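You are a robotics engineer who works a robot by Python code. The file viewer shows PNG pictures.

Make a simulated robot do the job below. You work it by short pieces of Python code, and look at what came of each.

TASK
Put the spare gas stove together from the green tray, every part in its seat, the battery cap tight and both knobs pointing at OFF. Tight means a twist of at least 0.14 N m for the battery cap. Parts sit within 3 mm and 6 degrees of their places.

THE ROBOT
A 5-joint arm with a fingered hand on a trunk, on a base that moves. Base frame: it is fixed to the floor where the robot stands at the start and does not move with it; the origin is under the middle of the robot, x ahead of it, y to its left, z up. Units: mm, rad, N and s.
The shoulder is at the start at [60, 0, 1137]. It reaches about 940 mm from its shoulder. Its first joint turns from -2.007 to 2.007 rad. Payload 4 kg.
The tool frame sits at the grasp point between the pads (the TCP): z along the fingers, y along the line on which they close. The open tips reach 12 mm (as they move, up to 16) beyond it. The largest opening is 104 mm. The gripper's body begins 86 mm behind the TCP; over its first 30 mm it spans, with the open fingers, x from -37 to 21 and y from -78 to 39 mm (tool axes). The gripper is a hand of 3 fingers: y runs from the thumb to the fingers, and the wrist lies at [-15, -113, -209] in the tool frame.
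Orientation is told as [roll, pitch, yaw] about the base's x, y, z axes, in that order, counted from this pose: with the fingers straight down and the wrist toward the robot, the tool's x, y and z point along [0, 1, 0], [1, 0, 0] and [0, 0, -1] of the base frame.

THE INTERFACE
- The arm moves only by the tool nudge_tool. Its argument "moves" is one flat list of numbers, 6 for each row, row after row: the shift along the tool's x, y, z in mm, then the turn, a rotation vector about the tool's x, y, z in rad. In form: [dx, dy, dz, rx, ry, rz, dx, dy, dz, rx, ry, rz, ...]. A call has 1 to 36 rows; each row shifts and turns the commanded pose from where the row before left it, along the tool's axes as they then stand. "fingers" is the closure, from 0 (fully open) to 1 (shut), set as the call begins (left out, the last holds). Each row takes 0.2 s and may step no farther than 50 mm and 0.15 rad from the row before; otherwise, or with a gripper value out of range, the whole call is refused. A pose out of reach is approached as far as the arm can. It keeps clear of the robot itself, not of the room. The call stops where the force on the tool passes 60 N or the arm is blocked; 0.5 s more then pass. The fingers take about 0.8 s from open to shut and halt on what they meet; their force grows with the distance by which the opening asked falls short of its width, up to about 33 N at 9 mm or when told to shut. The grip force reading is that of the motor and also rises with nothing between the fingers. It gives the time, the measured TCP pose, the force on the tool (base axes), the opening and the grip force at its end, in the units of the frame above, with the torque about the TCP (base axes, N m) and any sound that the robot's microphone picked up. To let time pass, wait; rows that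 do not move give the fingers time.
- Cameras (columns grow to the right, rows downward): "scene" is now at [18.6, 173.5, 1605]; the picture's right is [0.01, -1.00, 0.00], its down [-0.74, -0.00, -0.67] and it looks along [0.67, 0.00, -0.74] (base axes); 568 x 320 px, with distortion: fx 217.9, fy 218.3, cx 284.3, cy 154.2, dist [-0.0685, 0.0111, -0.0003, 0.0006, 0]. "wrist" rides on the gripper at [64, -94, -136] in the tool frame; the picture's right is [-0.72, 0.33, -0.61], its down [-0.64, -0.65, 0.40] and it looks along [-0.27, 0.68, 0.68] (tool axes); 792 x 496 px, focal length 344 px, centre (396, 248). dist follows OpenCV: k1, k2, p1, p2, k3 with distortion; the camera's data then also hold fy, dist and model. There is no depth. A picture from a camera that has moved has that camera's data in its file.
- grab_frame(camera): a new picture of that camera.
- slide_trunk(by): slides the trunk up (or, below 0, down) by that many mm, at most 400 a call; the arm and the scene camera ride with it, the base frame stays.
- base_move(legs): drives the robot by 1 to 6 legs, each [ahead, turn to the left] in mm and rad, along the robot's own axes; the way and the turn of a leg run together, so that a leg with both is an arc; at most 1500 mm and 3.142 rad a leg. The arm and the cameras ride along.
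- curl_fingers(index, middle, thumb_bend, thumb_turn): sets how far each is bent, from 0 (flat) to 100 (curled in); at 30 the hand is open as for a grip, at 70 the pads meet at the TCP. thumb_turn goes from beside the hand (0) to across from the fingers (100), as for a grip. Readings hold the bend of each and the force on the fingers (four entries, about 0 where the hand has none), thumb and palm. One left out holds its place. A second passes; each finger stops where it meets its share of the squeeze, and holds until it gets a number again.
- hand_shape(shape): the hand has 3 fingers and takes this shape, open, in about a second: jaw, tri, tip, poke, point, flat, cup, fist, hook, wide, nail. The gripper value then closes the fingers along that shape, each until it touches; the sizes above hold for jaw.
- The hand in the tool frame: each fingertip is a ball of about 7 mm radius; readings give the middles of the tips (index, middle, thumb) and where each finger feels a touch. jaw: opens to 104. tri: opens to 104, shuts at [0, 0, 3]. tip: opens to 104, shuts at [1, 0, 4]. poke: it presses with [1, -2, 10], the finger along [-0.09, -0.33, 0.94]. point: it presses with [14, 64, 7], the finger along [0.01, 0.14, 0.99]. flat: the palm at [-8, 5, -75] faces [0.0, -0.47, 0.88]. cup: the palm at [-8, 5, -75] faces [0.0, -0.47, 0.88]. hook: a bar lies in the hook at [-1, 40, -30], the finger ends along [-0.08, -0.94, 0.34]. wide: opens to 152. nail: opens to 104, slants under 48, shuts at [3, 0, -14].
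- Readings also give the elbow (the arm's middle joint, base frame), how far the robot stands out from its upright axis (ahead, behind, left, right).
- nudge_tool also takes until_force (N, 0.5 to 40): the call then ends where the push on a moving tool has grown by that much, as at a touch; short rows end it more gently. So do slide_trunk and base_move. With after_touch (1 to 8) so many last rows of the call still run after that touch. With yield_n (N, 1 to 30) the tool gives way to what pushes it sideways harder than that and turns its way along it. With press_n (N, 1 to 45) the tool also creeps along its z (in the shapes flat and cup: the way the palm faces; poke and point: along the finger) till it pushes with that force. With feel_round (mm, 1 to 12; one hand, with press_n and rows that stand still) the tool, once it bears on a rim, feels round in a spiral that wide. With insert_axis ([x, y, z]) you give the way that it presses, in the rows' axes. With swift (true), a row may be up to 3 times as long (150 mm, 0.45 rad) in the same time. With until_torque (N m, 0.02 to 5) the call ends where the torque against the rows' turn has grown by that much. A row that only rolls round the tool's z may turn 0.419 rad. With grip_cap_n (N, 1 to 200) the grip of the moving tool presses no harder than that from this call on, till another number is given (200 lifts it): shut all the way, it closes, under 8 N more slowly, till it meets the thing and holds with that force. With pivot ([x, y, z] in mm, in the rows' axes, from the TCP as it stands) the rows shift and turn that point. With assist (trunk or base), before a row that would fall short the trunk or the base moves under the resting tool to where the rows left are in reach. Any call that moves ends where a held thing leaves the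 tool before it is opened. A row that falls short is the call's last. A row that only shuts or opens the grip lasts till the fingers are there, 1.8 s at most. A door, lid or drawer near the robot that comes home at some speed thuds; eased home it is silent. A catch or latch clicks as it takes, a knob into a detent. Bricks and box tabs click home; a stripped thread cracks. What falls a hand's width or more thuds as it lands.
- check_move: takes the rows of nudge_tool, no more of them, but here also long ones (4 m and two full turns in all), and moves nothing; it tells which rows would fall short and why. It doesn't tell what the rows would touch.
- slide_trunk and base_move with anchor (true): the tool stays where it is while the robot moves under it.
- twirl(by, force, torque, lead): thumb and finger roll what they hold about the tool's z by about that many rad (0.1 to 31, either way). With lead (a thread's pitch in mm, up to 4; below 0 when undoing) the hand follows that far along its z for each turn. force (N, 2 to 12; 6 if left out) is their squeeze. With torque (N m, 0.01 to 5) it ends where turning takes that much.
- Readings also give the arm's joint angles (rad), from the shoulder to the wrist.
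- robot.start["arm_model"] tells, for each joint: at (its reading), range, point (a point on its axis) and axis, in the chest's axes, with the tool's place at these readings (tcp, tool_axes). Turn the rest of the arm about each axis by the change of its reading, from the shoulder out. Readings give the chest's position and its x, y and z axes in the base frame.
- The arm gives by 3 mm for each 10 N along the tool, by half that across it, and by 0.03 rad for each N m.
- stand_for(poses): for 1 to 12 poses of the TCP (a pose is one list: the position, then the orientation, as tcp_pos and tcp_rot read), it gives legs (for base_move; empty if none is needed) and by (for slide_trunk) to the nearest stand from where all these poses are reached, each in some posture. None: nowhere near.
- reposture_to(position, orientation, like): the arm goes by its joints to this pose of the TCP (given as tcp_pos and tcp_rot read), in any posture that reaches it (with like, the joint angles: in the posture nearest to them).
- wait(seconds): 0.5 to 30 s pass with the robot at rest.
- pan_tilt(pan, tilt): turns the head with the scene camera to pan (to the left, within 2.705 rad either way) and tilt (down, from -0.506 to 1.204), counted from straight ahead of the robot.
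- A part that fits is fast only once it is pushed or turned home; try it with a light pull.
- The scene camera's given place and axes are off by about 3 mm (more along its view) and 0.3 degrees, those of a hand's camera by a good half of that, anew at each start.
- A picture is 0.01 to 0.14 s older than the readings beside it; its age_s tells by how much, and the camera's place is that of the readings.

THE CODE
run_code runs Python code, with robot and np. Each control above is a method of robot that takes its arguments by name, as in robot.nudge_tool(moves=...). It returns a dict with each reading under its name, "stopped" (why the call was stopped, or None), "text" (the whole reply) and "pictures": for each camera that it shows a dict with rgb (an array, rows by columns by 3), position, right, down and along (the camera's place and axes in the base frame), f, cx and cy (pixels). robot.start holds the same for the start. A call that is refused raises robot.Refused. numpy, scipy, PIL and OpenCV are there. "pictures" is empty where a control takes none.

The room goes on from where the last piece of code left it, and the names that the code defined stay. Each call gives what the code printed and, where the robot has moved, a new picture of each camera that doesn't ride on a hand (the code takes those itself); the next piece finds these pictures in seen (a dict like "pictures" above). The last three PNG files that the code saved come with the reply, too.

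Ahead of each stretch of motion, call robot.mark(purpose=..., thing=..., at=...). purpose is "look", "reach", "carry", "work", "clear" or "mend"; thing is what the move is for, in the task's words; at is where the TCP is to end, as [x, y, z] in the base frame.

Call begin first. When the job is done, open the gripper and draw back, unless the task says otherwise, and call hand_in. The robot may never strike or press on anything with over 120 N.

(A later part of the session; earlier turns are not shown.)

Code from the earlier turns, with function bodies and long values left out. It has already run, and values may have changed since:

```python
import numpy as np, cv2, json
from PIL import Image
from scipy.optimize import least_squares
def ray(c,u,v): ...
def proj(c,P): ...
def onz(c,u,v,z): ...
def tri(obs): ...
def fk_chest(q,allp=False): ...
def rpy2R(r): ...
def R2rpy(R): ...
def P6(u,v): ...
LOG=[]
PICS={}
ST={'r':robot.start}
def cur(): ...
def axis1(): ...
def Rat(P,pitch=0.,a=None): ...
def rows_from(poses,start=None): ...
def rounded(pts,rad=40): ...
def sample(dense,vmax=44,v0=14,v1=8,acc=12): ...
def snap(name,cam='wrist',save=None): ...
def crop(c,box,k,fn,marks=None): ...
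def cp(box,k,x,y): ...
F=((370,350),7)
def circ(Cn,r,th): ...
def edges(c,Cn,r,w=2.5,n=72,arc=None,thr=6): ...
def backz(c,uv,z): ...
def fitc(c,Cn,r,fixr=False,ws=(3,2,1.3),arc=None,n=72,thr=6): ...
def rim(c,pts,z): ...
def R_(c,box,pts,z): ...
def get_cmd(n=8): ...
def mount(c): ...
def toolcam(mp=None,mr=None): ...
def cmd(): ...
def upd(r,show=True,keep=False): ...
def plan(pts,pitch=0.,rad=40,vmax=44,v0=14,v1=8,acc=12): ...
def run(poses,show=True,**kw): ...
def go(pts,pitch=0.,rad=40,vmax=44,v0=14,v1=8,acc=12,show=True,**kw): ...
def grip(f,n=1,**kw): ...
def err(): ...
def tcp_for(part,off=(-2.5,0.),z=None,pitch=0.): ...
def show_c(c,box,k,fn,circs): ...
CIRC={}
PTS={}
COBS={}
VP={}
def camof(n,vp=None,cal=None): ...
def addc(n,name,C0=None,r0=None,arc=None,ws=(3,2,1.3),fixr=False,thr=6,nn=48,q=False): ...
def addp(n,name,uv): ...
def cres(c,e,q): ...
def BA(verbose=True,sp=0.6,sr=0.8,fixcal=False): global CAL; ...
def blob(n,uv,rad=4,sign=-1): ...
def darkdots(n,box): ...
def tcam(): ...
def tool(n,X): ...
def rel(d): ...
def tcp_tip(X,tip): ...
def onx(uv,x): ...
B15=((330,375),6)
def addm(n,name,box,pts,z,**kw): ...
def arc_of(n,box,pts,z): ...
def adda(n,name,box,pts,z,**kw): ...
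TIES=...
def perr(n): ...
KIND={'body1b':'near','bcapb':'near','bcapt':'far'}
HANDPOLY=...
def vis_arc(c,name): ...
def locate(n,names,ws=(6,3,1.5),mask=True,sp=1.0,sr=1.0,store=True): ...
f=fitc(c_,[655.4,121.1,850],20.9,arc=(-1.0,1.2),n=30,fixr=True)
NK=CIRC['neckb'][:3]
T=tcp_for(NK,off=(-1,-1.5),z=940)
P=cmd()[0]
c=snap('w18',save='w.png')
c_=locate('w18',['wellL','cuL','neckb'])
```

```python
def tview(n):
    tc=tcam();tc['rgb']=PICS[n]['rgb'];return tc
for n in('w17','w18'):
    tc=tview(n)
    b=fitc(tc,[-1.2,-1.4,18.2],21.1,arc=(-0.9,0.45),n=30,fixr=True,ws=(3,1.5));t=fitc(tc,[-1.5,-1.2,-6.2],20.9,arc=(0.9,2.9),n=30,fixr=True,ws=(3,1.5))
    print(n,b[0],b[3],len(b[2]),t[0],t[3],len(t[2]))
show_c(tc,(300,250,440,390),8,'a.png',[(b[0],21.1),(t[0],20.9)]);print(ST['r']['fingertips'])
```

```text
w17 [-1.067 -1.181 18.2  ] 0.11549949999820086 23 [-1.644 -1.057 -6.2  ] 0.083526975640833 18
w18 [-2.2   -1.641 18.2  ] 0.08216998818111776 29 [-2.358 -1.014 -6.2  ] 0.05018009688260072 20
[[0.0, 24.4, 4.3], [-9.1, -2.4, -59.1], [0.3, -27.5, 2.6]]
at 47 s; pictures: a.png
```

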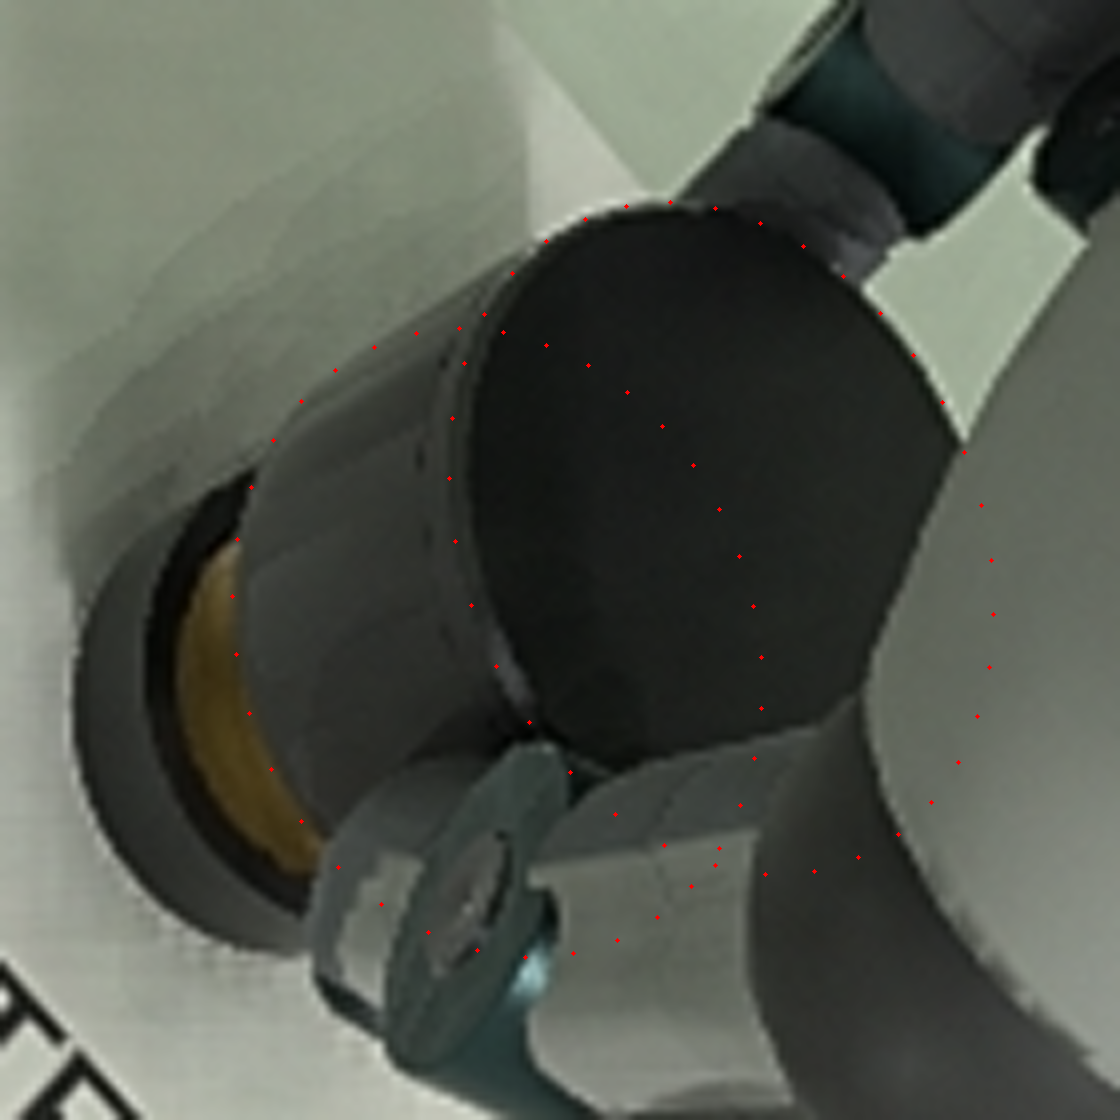

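```python
P=rel([-1.8,1.3,0])
go([[P[0],P[1],931],[P[0],P[1],912]],rad=4,vmax=4,v0=4,v1=2,acc=1,until_force=3)
c=snap('w19');c_=locate('w19',['wellL','cuL']);crop(c,(270,230,470,420),5,'a.png');print(tool('w19',NK),c_['tcp'][0])
```

```text
t 48.9 pos [803.0, 586.5, 920.9] rot [0.003, 0.005, 0.448] F [-0.7, 0.1, 0.2] T [-0.03, -0.02, 0.01] gap 34.6 gf 12.5 ff [10.4, 0.1, 0.0, 0.0, 11.4, 0.1] stop stopped in row 6: the force on the tool changed by as much as was asked; the commanded pose now lies on the row's line, as far along as the tool got
  extra {'touch': [[-0.5, 19.7, 3.2], None, [-2.3, -22.5, 2.8]], "joints allow a turn about the tool's z of": [0.0, 0.0], 'stopped in row 6': "the force on the tool changed by as much as was asked; the commanded pose now lies on the row's line, as far along as the tool got"}
w19 corr [ 0.345  0.469  0.826 -0.069  0.207 -0.278] wellL:33/36 cuL:48/48 | true-cmd None
[-2.783 -1.07  26.715] [803.345 586.969 921.726]
at 49 s; pictures: scene, a.png
```

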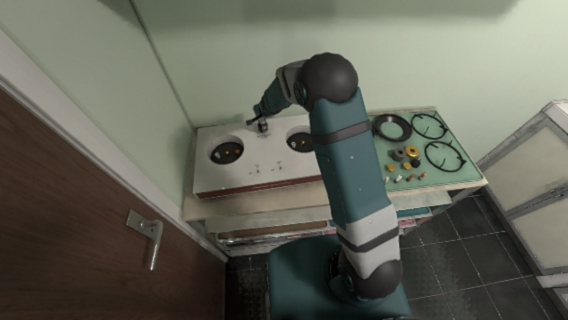

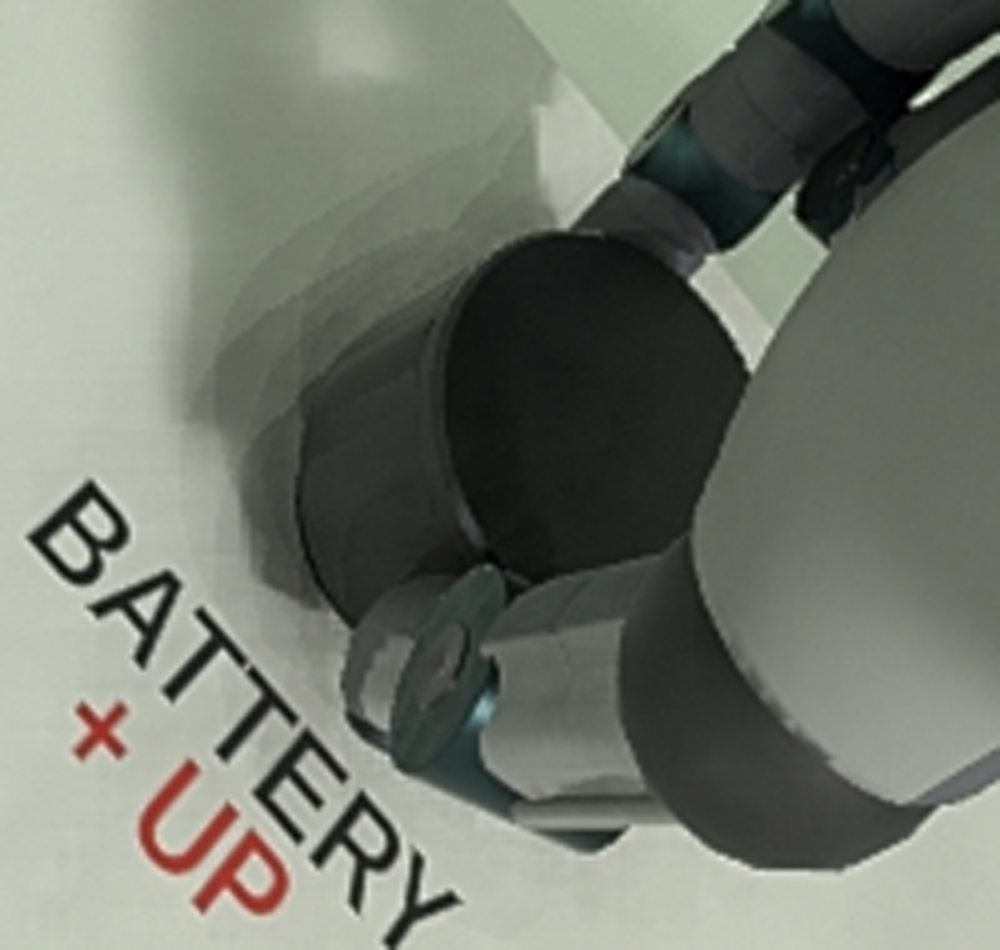

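```python
r=upd(robot.nudge_tool(moves=[0,0,0,0,0,0]*3,press_n=6,feel_round=2))
print(r['text'][-600:])
c=snap('w20');c_=locate('w20',['wellL','cuL']);crop(c,(270,230,470,420),5,'a.png');print(tool('w20',NK),c_['tcp'][0])
tc=tview('w20')
b=fitc(tc,[-2.2,-1.4,18.2],21.1,arc=(-0.9,0.45),n=30,fixr=True,ws=(3,1.5));t=fitc(tc,[-2.2,-1.2,-6.2],20.9,arc=(0.9,2.9),n=30,fixr=True,ws=(3,1.5));print(b[0],t[0])
```

```text
t 65.7 pos [802.4, 588.7, 920.8] rot [0.001, -0.005, 0.45] F [-1.9, 1.5, 5.8] T [-0.04, 0.02, -0.01] gap 34.5 gf 12.1 ff [11.6, 0.0, 0.0, 0.1, 13.0, 0.0] stop None
  extra {'mean force': [-0.82, 0.86, 4.15], 'touch': [[-1.2, 20.2, 3.8], None, [-0.9, -21.6, 3.4]], "joints allow a turn about the tool's z of": [0.0, 0.0], 'the tool went since the first touch': [-0.2, 0.3, -1.4]}
rtips: [[0.0, 24.4, 4.3], [-9.1, -2.4, -59.1], [0.0, -26.1, 3.0]]
touch: [[-1.2, 20.2, 3.8], -, [-0.9, -21.6, 3.4]]
joint angles: [-0.309, 0.691, 0.0, 1.745, 0.0, 0.056, 0.002]
elbow: [474.3, 412.9, 1373.1]
joints allow a turn about the tool's z of: [0.0, 0.0]
the tool went since the first touch: [-0.2, 0.3, -1.4]
trunk travel left (down, up): [-650.0, 340.0]
robot x, y, heading: [193.8, 299.5, 0.143]
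stands out: [689.0, 286.0, 326.0, 326.0]
chest position: [193.3, 296.4, 1136.5]
chest axes: [[0.99, 0.1413, 0.0008], [-0.1413, 0.99, -0.0001], [-0.0008, 0.0, 1.0]]
head pan, tilt: [-0.099, 0.949]
w20 corr [ 0.582 -1.34  -0.63  -0.395  0.174 -0.124] wellL:35/38 cuL:48/48 | true-cmd None
[-3.227 -1.176 25.153] [802.982 587.36  920.17 ]
[-3.39 -1.21 18.2 ] [-4.13   0.512 -6.2  ]
at 66 s; pictures: scene, a.png
```

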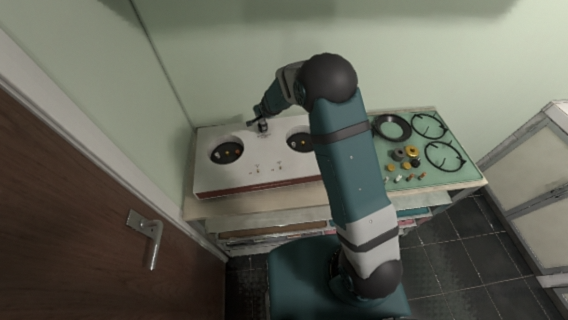

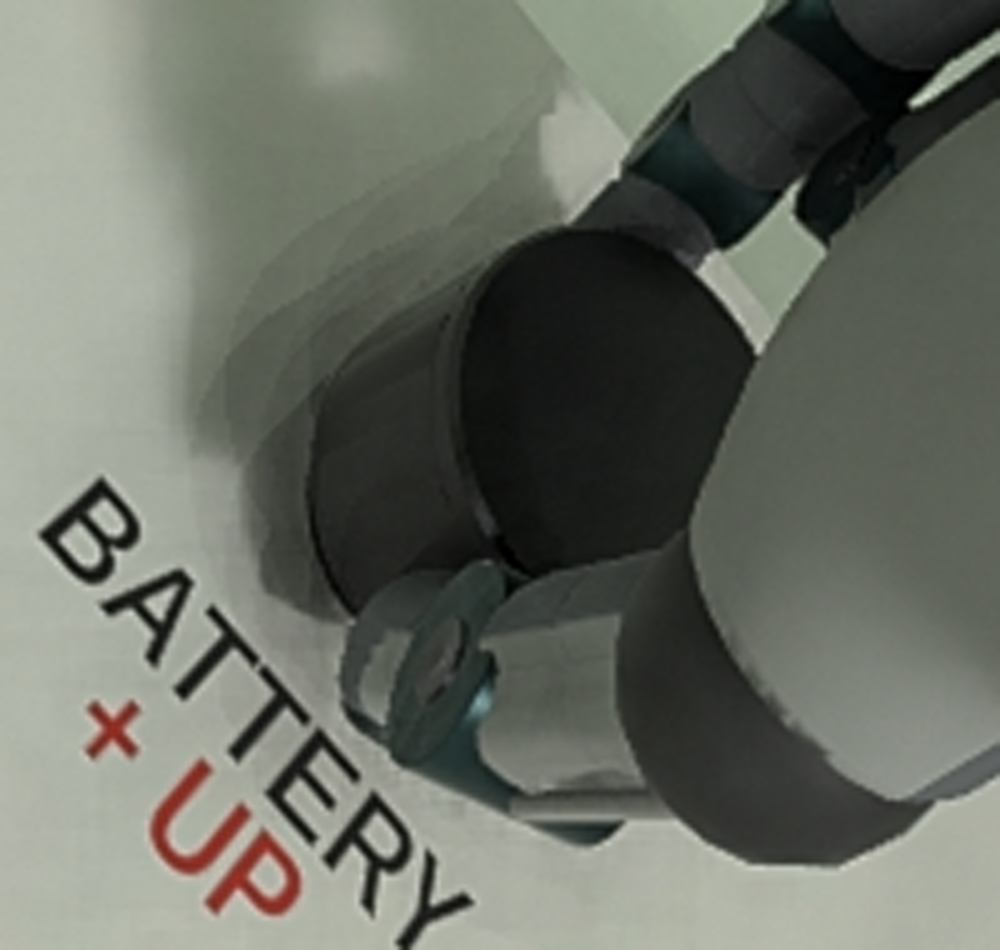

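```python
robot.mark(purpose="work",thing="battery cap",at=[804,585,919])
P,R=cmd();print(P,R2rpy(R))
T=tcp_for(NK,off=(0,-1),z=920)+[-0.8,0,0]
run([(P,R)]*2+plan([T],vmax=3,v0=3,v1=3),fingers=0.52)
c=snap('w21');c_=locate('w21',['wellL','cuL']);print(tool('w21',NK),c_['tcp'][0])
for z in (901,903,905):
    b=fitc(c_,[*NK[:2],z],21.1,arc=(1.7,3.3),n=30,fixr=True,ws=(3,1.5));t=fitc(c_,[*NK[:2],z+24.4],20.9,arc=(-1.3,0.9),n=30,fixr=True,ws=(3,1.5));print(b[0]-NK,t[0]-NK)
show_c(c_,(290,245,440,395),7,'a.png',[([*NK[:2],903],21.1),([*NK[:2],927.4],20.9)])
```

```text
[802.146 586.711 917.428] [-0.    0.    0.45]
t 68.5 pos [804.7, 584.3, 919.1] rot [-0.001, -0.001, 0.449] F [0.0, 0.2, 0.4] T [0.02, -0.01, 0.0] gap 49.5 gf 0.1 ff [0.0, 0.0, 0.1, 0.1, 0.0, 0.0] stop None
  extra {"joints allow a turn about the tool's z of": [0.0, 0.0]}
w21 corr [ 0.267  0.295  0.238 -0.18   0.112 -0.246] wellL:36/37 cuL:40/40 | true-cmd [ 1.44   0.155 -0.662]
[ 0.169 -1.664 24.327] [804.967 584.595 919.338]
[ 0.756 -0.171  5.991] [ 2.911 -0.017 30.391]
[-0.454 -0.145  7.991] [ 0.877  0.011 32.391]
[-1.67  -0.15   9.991] [-1.25   0.193 34.391]
at 68 s; pictures: scene, a.png
```

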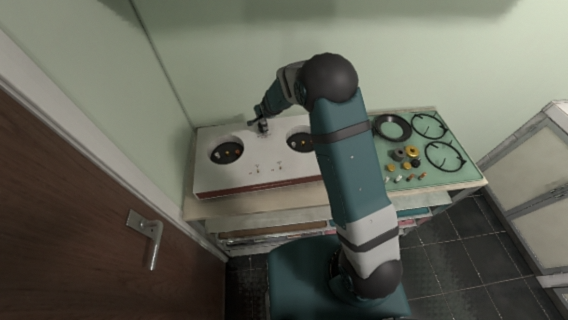

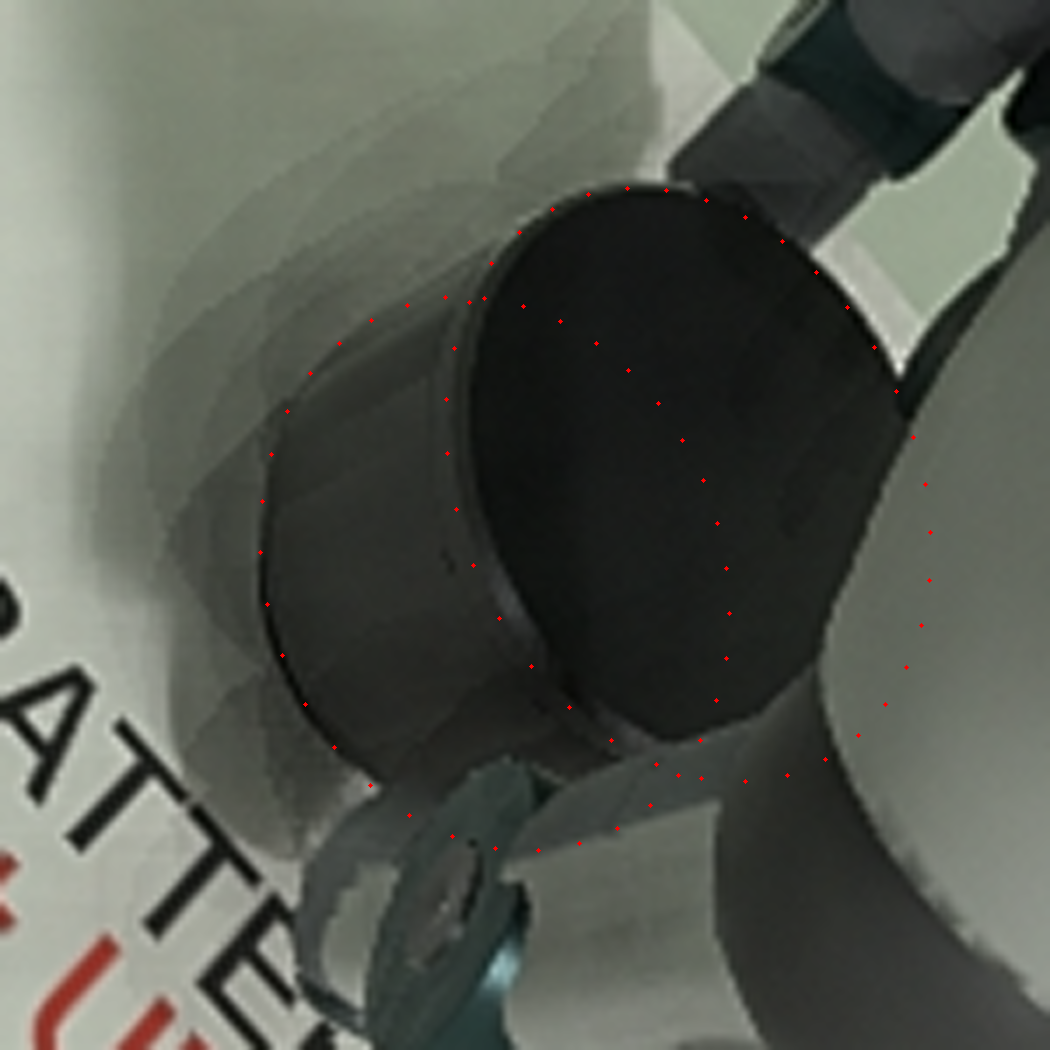

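```python
r=upd(robot.twirl(by=6.3,force=8,torque=0.2,lead=2))
print(r['text'])
c=snap('w22');c_=locate('w22',['wellL','cuL']);print(tool('w22',NK),c_['tcp'][0])
show_c(c_,(290,245,440,395),7,'a.png',[([*NK[:2],903],21.1),([*NK[:2],927.4],20.9)])
```

```text
t 91.2 pos [804.0, 584.7, 918.3] rot [-0.001, -0.001, 0.449] F [-0.1, 1.0, -0.6] T [0.0, 0.0, 0.02] gap 41.2 gf 0.1 ff [0.0, 0.0, 0.1, 0.1, 0.0, 0.1] stop None
  extra {'mean force': [-0.41, 0.02, 0.12], 'fingers rolled': 6.266, 'strokes': 10}
time: 91.2
tcp_pos: [804.0, 584.7, 918.3]
tcp_rot: [-0.001, -0.001, 0.449]
contact_force: [-0.1, 1.0, -0.6]
mean force: [-0.41, 0.02, 0.12]
wrist_torque: [0.0, 0.0, 0.02]
finger_gap: 41.2
grasp_force: 0.1
shape: tip
bend: [54.0, 95.0, 56.0, 100.0]
finger forces: [0.0, 0.0, 0.1, 0.1, 0.0, 0.1]
fingertips: [[8.5, 28.3, 3.4], [-9.3, -3.2, -50.7], [-9.4, -29.5, 3.1]]
joint angles: [-0.304, 0.695, 0.0, 1.745, 0.0, 0.054, -0.002]
elbow: [475.5, 410.4, 1372.5]
trunk travel left (down, up): [-650.0, 340.0]
robot x, y, heading: [193.8, 299.5, 0.143]
stands out: [693.0, 286.0, 326.0, 326.0]
chest position: [193.7, 296.2, 1135.9]
chest axes: [[0.9899, 0.1416, 0.0], [-0.1416, 0.9899, -0.0001], [0.0, 0.0001, 1.0]]
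head pan, tilt: [-0.099, 0.949]
fingers rolled: 6.266
strokes: 10
w22 corr [ 1.12   0.089 -0.076 -0.184 -0.002 -0.181] wellL:34/35 cuL:39/39 | true-cmd None
[ 0.061 -1.888 23.213] [805.12  584.789 918.224]
at 91 s; pictures: scene, a.png
```

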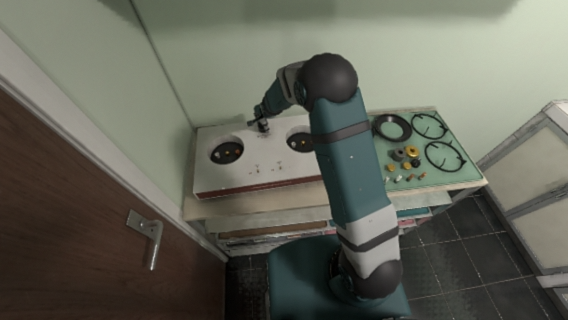

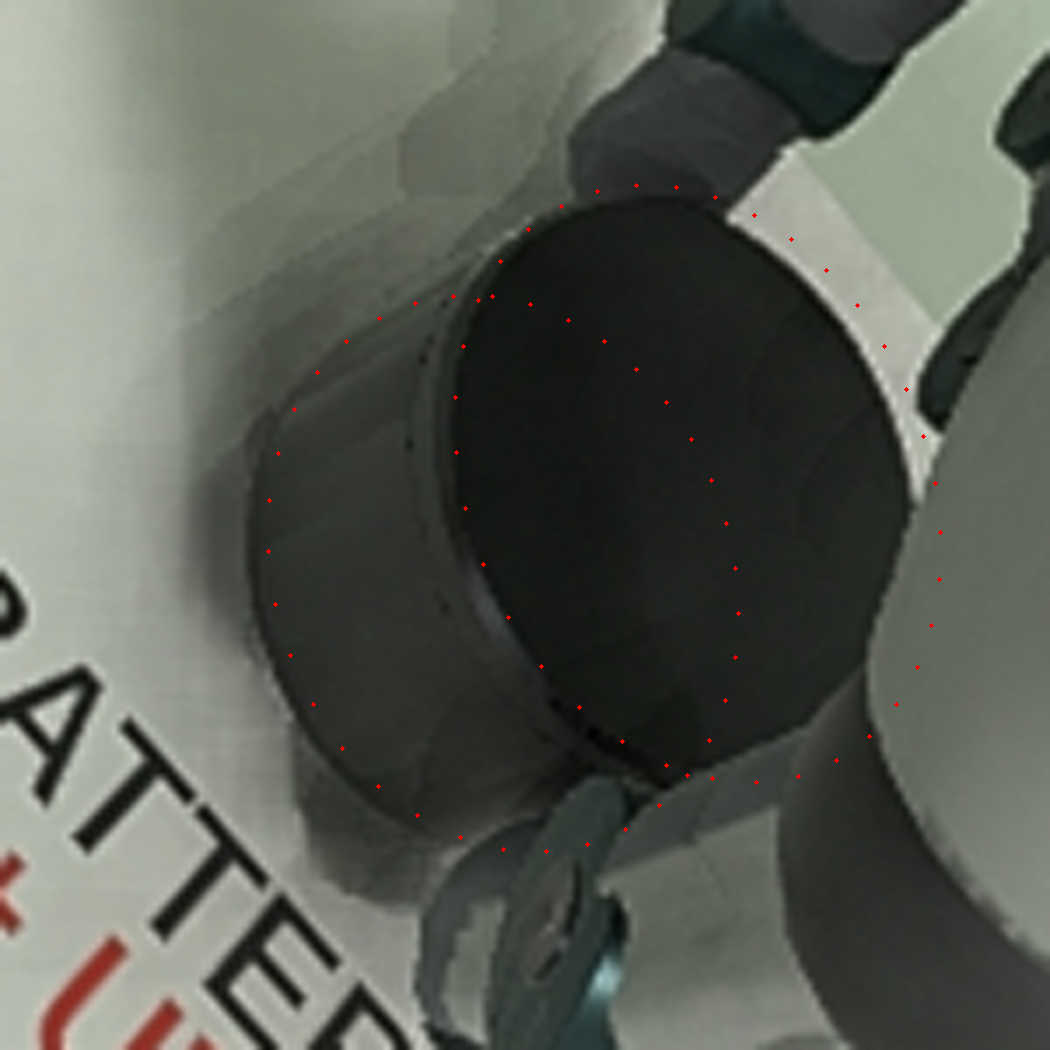

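```python
def capz(n):
    c_=camof(n);o=[]
    for z in (920,922,924,926):
        t=fitc(c_,[*NK[:2],z],20.9,arc=(-1.5,0.2),n=30,fixr=True,ws=(6,3,1.5));o.append((t[0]-NK)[0])
    return np.interp(0,-np.array(o),[920,922,924,926]),o
print(capz('w21'),capz('w22'))
r=upd(robot.twirl(by=12,force=10,torque=0.2,lead=3))
print(r['text'])
c=snap('w23');c_=locate('w23',['wellL','cuL']);print(tool('w23',NK),c_['tcp'][0],capz('w23'))
show_c(c_,(290,245,440,395),7,'a.png',[([*NK[:2],896],21.1),([*NK[:2],920.4],20.9)])
```

```text
(np.float64(926.0), [np.float64(2.8907102008960237), np.float64(0.9770666095862452), np.float64(7.596697920357087), np.float64(2.3045424371366607)]) (np.float64(925.3644263419328), [np.float64(5.406797309268995), np.float64(3.3945158103834956), np.float64(1.3763660992517543), np.float64(-0.6411354058892584)])
t 119.8 pos [804.3, 584.3, 913.9] rot [-0.001, -0.001, 0.449] F [0.1, 0.0, 1.1] T [-0.01, 0.0, 0.02] gap 45.2 gf 0.1 ff [0.0, 0.0, 0.0, 0.0, 0.1, 0.0] stop the twist at the wrist rose to the torque asked for
  extra {'mean force': [-1.27, -1.16, -0.08], 'fingers rolled': 8.116, 'strokes': 13}
time: 119.8
tcp_pos: [804.3, 584.3, 913.9]
tcp_rot: [-0.001, -0.001, 0.449]
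contact_force: [0.1, 0.0, 1.1]
mean force: [-1.27, -1.16, -0.08]
wrist_torque: [-0.01, 0.0, 0.02]
finger_gap: 45.2
grasp_force: 0.1
shape: tip
bend: [53.0, 95.0, 52.0, 100.0]
finger forces: [0.0, 0.0, 0.0, 0.0, 0.1, 0.0]
fingertips: [[0.1, 29.1, 3.7], [-7.9, -3.3, -51.4], [-0.4, -32.3, 3.1]]
joint angles: [-0.305, 0.702, 0.0, 1.744, 0.0, 0.047, -0.002]
elbow: [478.2, 412.6, 1373.4]
trunk travel left (down, up): [-650.0, 340.0]
robot x, y, heading: [193.8, 299.5, 0.143]
stands out: [694.0, 286.0, 326.0, 326.0]
chest position: [193.7, 296.2, 1135.9]
chest axes: [[0.99, 0.1413, -0.0001], [-0.1413, 0.99, -0.0002], [0.0, 0.0002, 1.0]]
head pan, tilt: [-0.099, 0.949]
fingers rolled: 8.116
strokes: 13
stopped: the twist at the wrist rose to the torque asked for
w23 corr [ 0.89   0.637  0.357 -0.107  0.128 -0.269] wellL:36/36 cuL:38/38 | true-cmd None
[-0.049 -2.009 19.246] [805.19  584.937 914.257] (np.float64(926.0), [np.float64(0.766689832192128), np.float64(-1.298721722972573), np.float64(-3.3649358414530752), np.float64(5.28197729270687)])
at 120 s; pictures: scene, a.png
```

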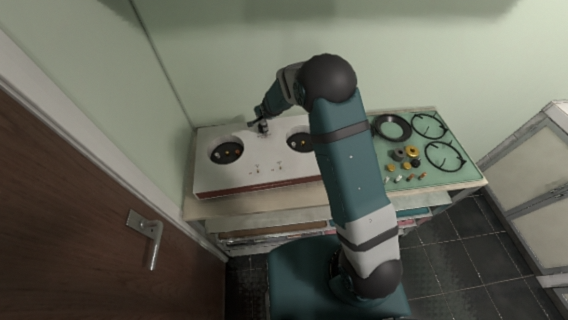

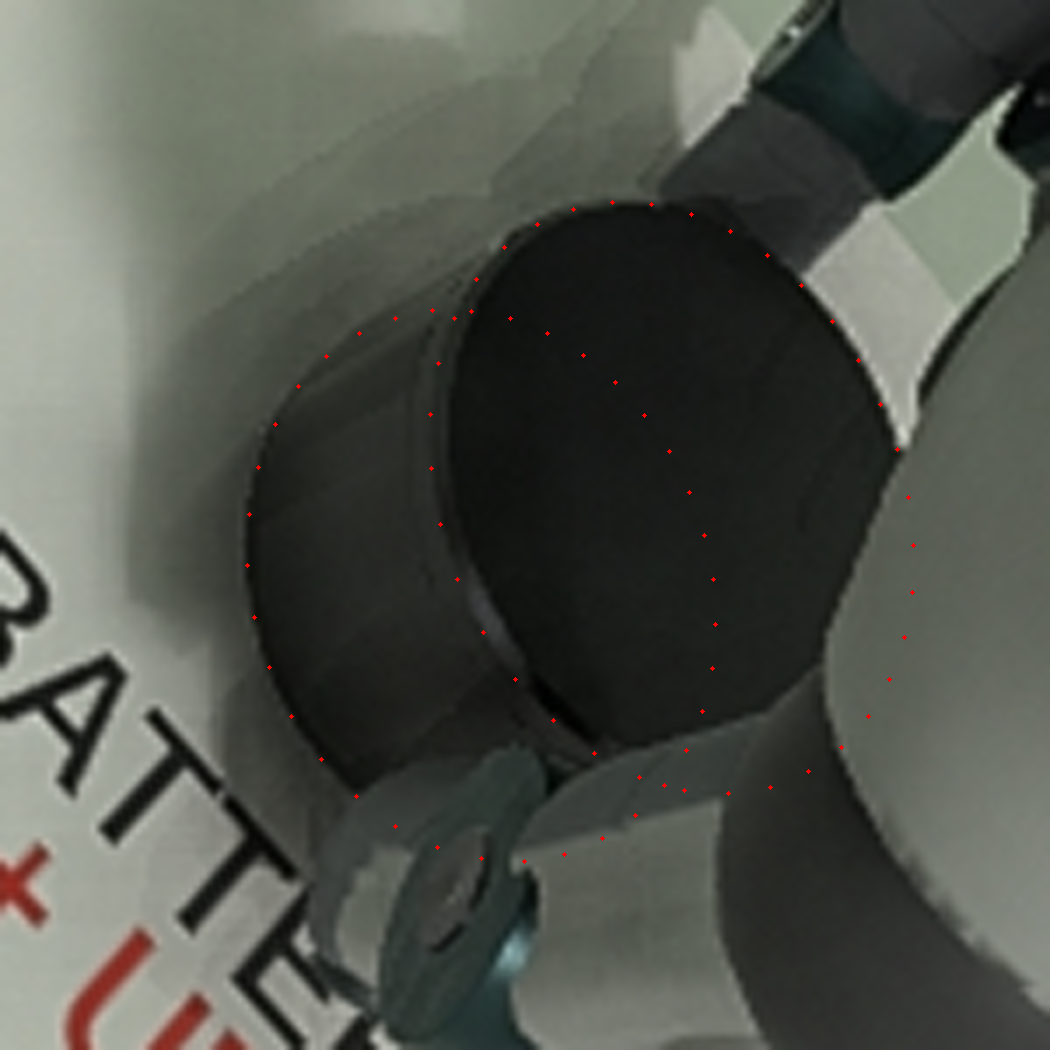

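```python
c15=camof('w15')
for nm,p in(('e1tip',(483,357)),('e2tip',(863,261))):print(nm,onz(c15,*cp(*B15,*p),876.6))
print('e2',tri([(c15,*cp(*B15,863,261)),(camof('w2'),*cp(*F,127,603))]))
def zon(c,uv,xy):
    o,d=ray(c,*uv);t=(np.array(xy[:2])-o[:2])@d[:2]/(d[:2]@d[:2]);X=o+t*d;return X[2],np.linalg.norm(X[:2]-xy[:2])
for z in (864,867,870): print('t1 top',z,R_(c15,B15,[(1056,190),(1085,136),(1125,200),(1097,252)],z),'e1 top',R_(c15,B15,[(360,360),(412,283),(471,365),(418,444)],z),'e2',R_(c15,B15,[(759,265),(795,197),(843,275),(806,334)],z))
for z in (837,840,843): print('t1 bot',z,R_(c15,B15,[(905,165),(886,205),(900,248),(920,262)],z),'e1 bot',R_(c15,B15,[(235,308),(200,365),(210,415),(240,440)],z))
for z in (834,837): print('e1 holder top',z,R_(c15,B15,[(200,280),(156,360),(165,430),(205,472)],z))
print('e1 holder base',R_(c15,B15,[(130,282),(84,370),(95,435),(135,470)],825))
Image.fromarray(PICS['w16']['rgb']).save('a.png')
crop(PICS['w16'],(300,400,620,496),5,'b.png')
```

```text
e1tip [603.817  89.605 876.6  ]
e2tip [611.837  39.132 876.6  ]
e2 (array([612.007,  38.098, 875.737]), [0.10164827164937967, 0.10164827164947116])
t1 top 864 (array([620.86 , -19.198, 864.   ]), np.float64(6.711044197474909)) e1 top (array([603.827,  86.857, 864.   ]), np.float64(6.382760172701158)) e2 (array([612.372,  34.337, 864.   ]), np.float64(6.5132066087346985))
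t1 top 867 (array([620.477, -14.898, 867.   ]), np.float64(6.58977009736093)) e1 top (array([603.752,  89.24 , 867.   ]), np.float64(6.267418435468605)) e2 (array([612.142,  37.669, 867.   ]), np.float64(6.395507596920294))
t1 top 870 (array([620.094, -10.597, 870.   ]), np.float64(6.468495997244247)) e1 top (array([603.677,  91.624, 870.   ]), np.float64(6.152076698288599)) e2 (array([611.913,  41.002, 870.   ]), np.float64(6.277808585142202))
t1 bot 837 (array([620.76 , -18.832, 837.   ]), np.float64(5.797645045069162)) e1 bot (array([603.887,  86.538, 837.   ]), np.float64(5.912996676598257))
t1 bot 840 (array([620.432, -15.139, 840.   ]), np.float64(5.7075324932629385)) e1 bot (array([603.821,  88.594, 840.   ]), np.float64(5.8210912192860755))
t1 bot 843 (array([620.104, -11.446, 843.   ]), np.float64(5.617419941432092)) e1 bot (array([603.755,  90.649, 843.   ]), np.float64(5.72918576190382))
e1 holder top 834 (array([603.989,  86.662, 834.   ]), np.float64(9.069204304321046))
e1 holder top 837 (array([603.923,  88.684, 837.   ]), np.float64(8.930399482726044))
e1 holder base (array([604.306,  89.494, 825.   ]), np.float64(9.006239039516544))
at 120 s; pictures: a.png, b.png
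```

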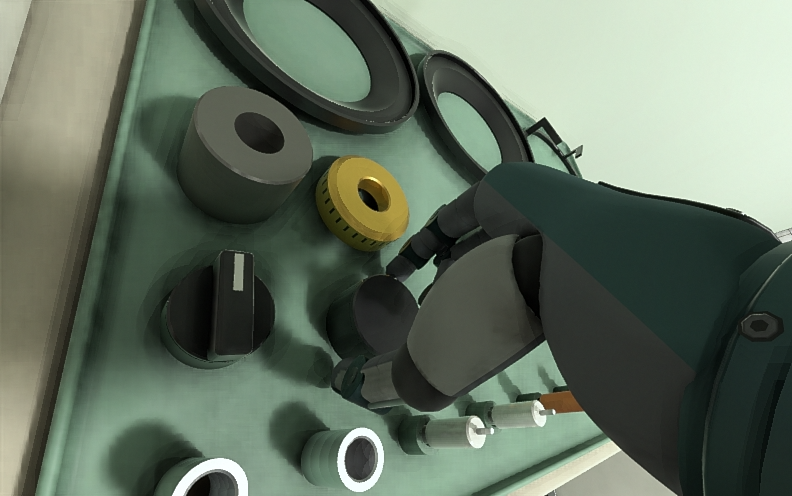

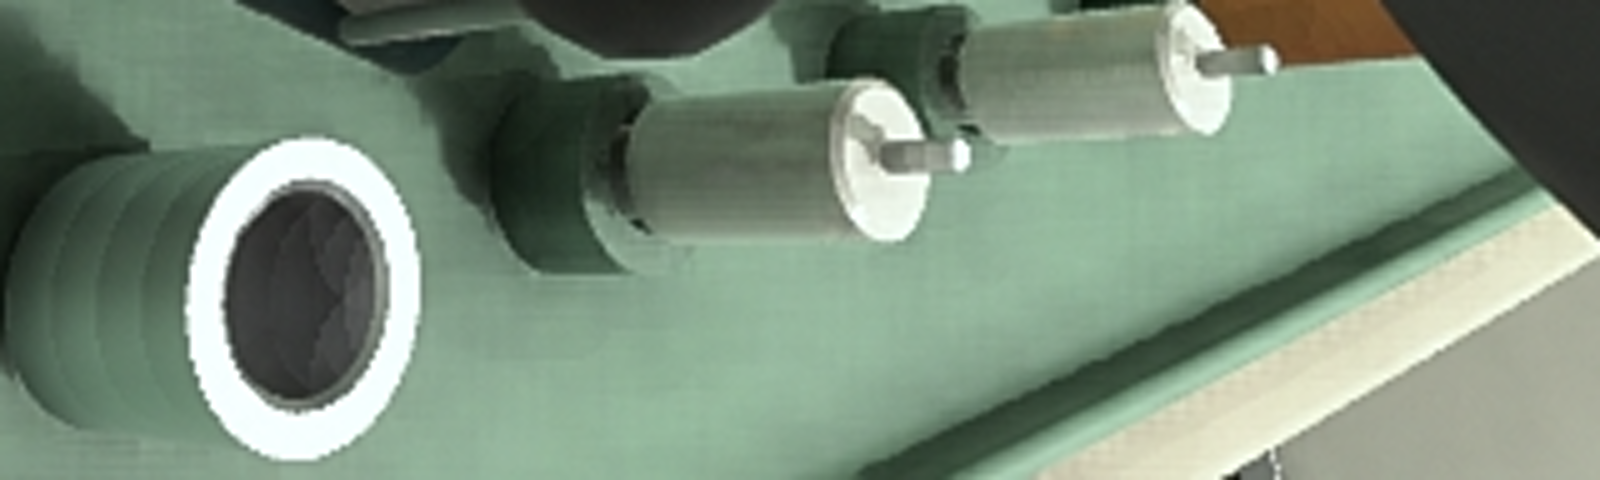

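```python
robot.mark(purpose="clear",thing="battery cap",at=[804,585,950])
P=cmd()[0]
T=tcp_for([603.8,89.5,0],off=(-2,0),z=918)
poses=plan([[P[0],P[1],962],[660,230,962],T],rad=[24,100],vmax=48)
robot.mark(purpose="reach",thing="white electrode",at=[float(T[0]),float(T[1]),864])
run(poses,fingers=0.5)
upd(robot.hand_shape(shape='jaw'),keep=True);LOG[-1]['cmd']=ST['cmd']
c=snap('w24',save='w.png');c_=locate('w24',['body1h','body1b','crown1h','drip1h','s2o','s1o','drip2h'])
crop(c,(250,290,520,440),5,'a.png',proj(c_,[[603.8,89.5,876.6],[612,38.8,876.6],PTS['t1tip'],PTS['t2tip']]))
```

```text
t 123.5 pos [604.0, 91.9, 918.0] rot [0.001, 0.0, -0.583] F [-0.7, -0.5, 0.1] T [-0.01, -0.03, 0.01] gap 51.1 gf 0.0 ff [0.0, 0.0, 0.1, 0.0, 0.0, 0.1] stop None
  extra {"joints allow a turn about the tool's z of": [0.0, 0.0]}
t 124.4 pos [604.0, 90.4, 917.3] rot [-0.001, 0.0, -0.583] F [-0.5, -0.4, 0.0] T [0.03, 0.02, -0.01] gap 97.4 gf 0.2 ff [0.0, 0.1, 0.0, 0.0, 0.0, 0.0] stop None
w24 corr [-0.797  0.492 -0.414 -0.357  0.037 -1.128] body1h:48/48 body1b:41/42 crown1h:34/39 drip1h:69/70 s2o:48/48 s1o:48/48 drip2h:82/87 | true-cmd [-1.696 -0.279 -1.114]
at 124 s; pictures: scene, w.png, a.png
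```

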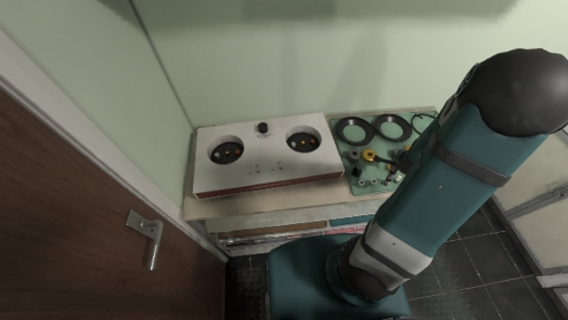

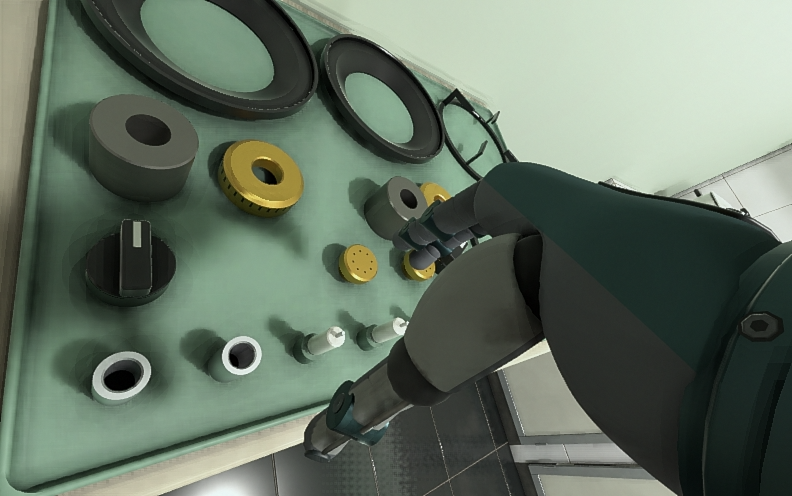

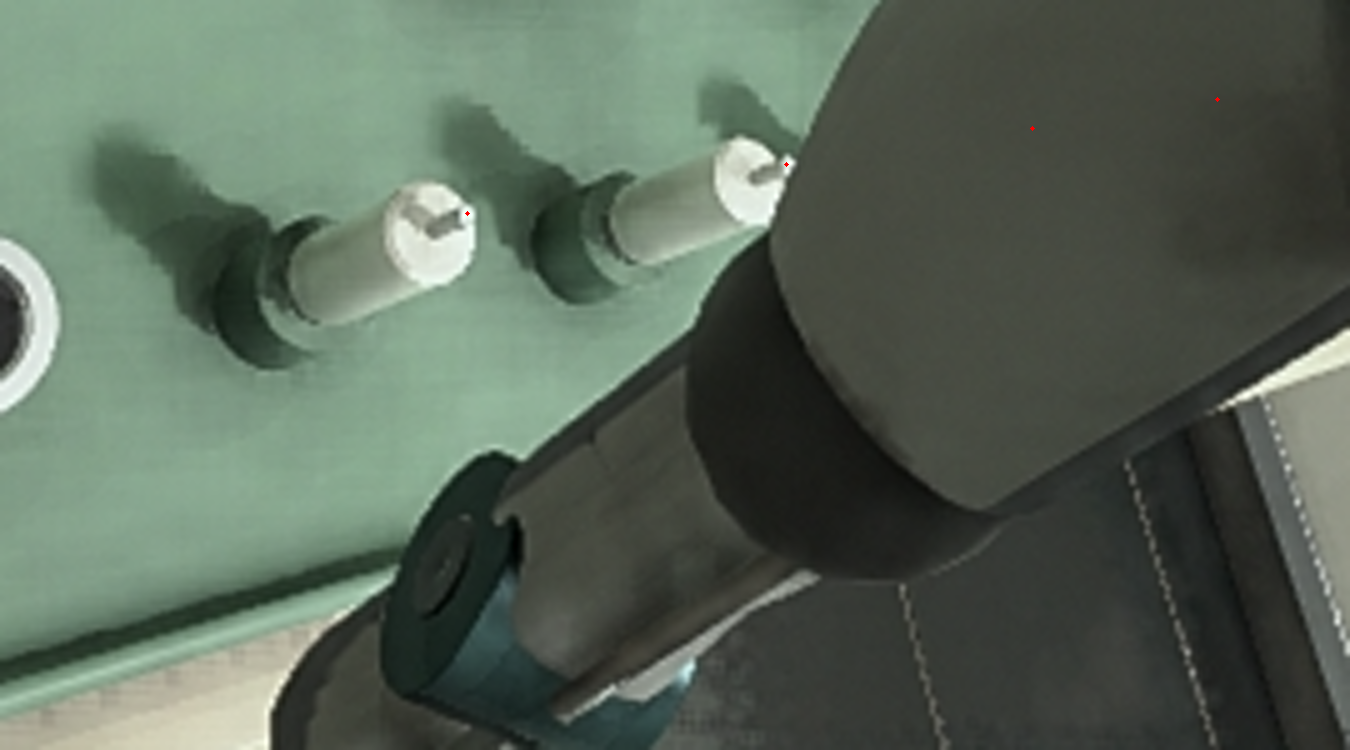

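```python
TRAY=['body1h','body1b','crown1h','drip1h','s2o','s1o','drip2h','body2h','crown2h']
addp('w24','e1tip',cp((250,290),5,466,213));addp('w15','e1tip',cp(*B15,483,357));addp('w16','e1tip',cp((300,400),5,962,155))
addp('w24','e2tip',cp((250,290),5,787,164));addp('w15','e2tip',cp(*B15,863,261));addp('w16','e2tip',cp((300,400),5,1270,59))
TIES+=[('z','e1tip','t1tip'),('z','e2tip','t1tip')]
BA(verbose=['e1tip','e2tip','t1tip','t2tip','wellL','cuL','body1b','s1o','s2o'],sp=1.0,sr=1.0)
E1=PTS['e1tip'];T=tcp_for(E1,off=(-2.2,0.5),z=864)-perr('w24')*0.7
go([T+[0,0,25],T],rad=10,vmax=20,fingers=0.72)
c=snap('w25');c_=locate('w25',TRAY[:-2]);print(tool('w25',E1))
show_c(c_,(310,250,450,390),7,'a.png',[([*E1[:2],867.5],6.3),([*E1[:2],825],9)]);print(ST['r']['fingertips'])
```

```text
cal [-1.905 -1.401  1.33   5.692  1.978  0.583 -0.227] [0.677 0.93  1.026 1.259 1.075 1.131 0.271] rms 0.3487226196204021
wellL [695.337 724.449 895.348  75.018] [1.082 0.85  1.327]
cuL [704.472 683.45  868.464   8.065] [1.063 0.784 1.393]
s2o [595.755 138.51  853.703  10.107] [0.764 0.86  1.267]
s1o [587.723 187.96  853.702  10.07 ] [0.754 0.816 1.27 ]
body1b [717.801 198.884 824.456  24.98 ] [0.947 0.913 1.319]
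t2tip [628.673 -65.848 876.07 ] [0.883 1.139 1.218]
t1tip [620.321 -14.419 876.075] [0.85  1.035 1.215]
e1tip [603.599  89.214 876.079] [0.791 0.921 1.217]
e2tip [611.864  38.213 876.08 ] [0.821 1.015 1.218]
t 126.0 pos [605.3, 92.0, 864.6] rot [0.001, 0.0, -0.583] F [0.2, 0.1, 0.5] T [0.02, -0.02, 0.01] gap 39.2 gf 0.0 ff [0.0, 0.0, 0.0, 0.0, 0.0, 0.1] stop None
  extra {"joints allow a turn about the tool's z of": [0.0, 0.0]}
w25 corr [-0.827  0.058 -0.171 -0.551  0.181  0.136] body1h:48/48 body1b:47/47 crown1h:41/41 drip1h:32/36 s2o:41/42 s1o:48/48 drip2h:70/85 | true-cmd [-1.049  0.421 -0.452]
[ -2.85    0.838 -11.652]
[[6.0, 23.9, 3.3], [-11.5, 26.9, 3.9], [0.2, -23.3, 0.9]]
at 126 s; pictures: scene, a.png
```

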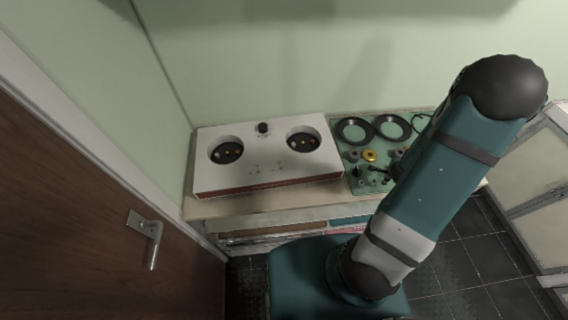

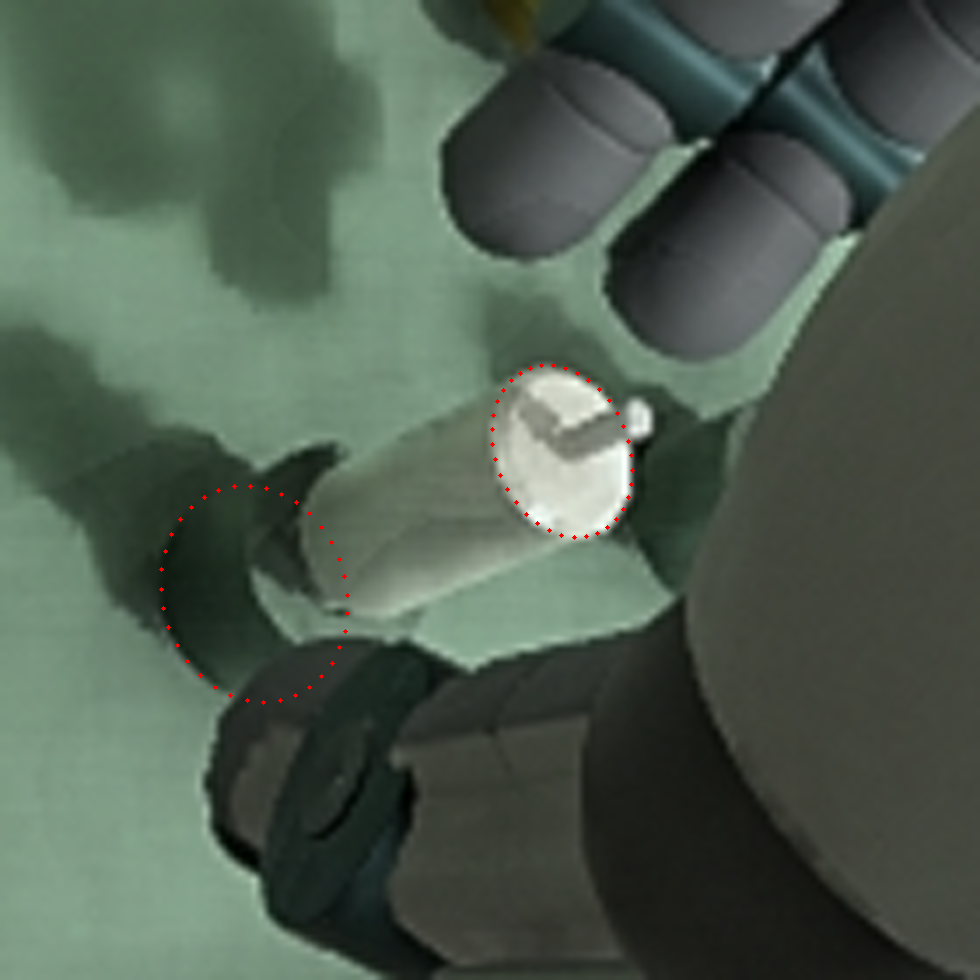

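```python
grip(1.0,grip_cap_n=12)
c=snap('w26');c_=locate('w26',TRAY[:-2]);print(tool('w26',E1))
show_c(c_,(310,250,450,390),7,'a.png',[([*E1[:2],867.3],6.3),([*E1[:2],840.8],6.3)])
```

```text
t 128.0 pos [605.2, 92.1, 864.1] rot [0.001, 0.0, -0.583] F [-0.2, -0.1, -0.4] T [0.0, -0.04, -0.03] gap 4.6 gf 8.3 ff [3.5, 3.7, 0.1, 0.0, 6.4, 0.0] stop None
  extra {'mean force': [0.1, 0.03, -0.04], 'touch': [[2.2, 1.0, 2.6], [-8.6, 1.5, 4.1], [-1.0, -7.4, 1.9]], "joints allow a turn about the tool's z of": [0.0, 0.0]}
  tips [[6.0, 3.8, 2.6], [-12.1, 6.2, 3.8], [-0.7, -13.6, 2.7]]
w26 corr [-0.804 -0.021 -0.121 -0.507  0.097  0.13 ] body1h:48/48 body1b:45/45 crown1h:38/41 drip1h:34/38 s2o:46/48 s1o:48/48 drip2h:72/87 | true-cmd [-1.126  0.442 -0.902]
[ -2.824   0.914 -12.102]
at 128 s; pictures: scene, a.png
```

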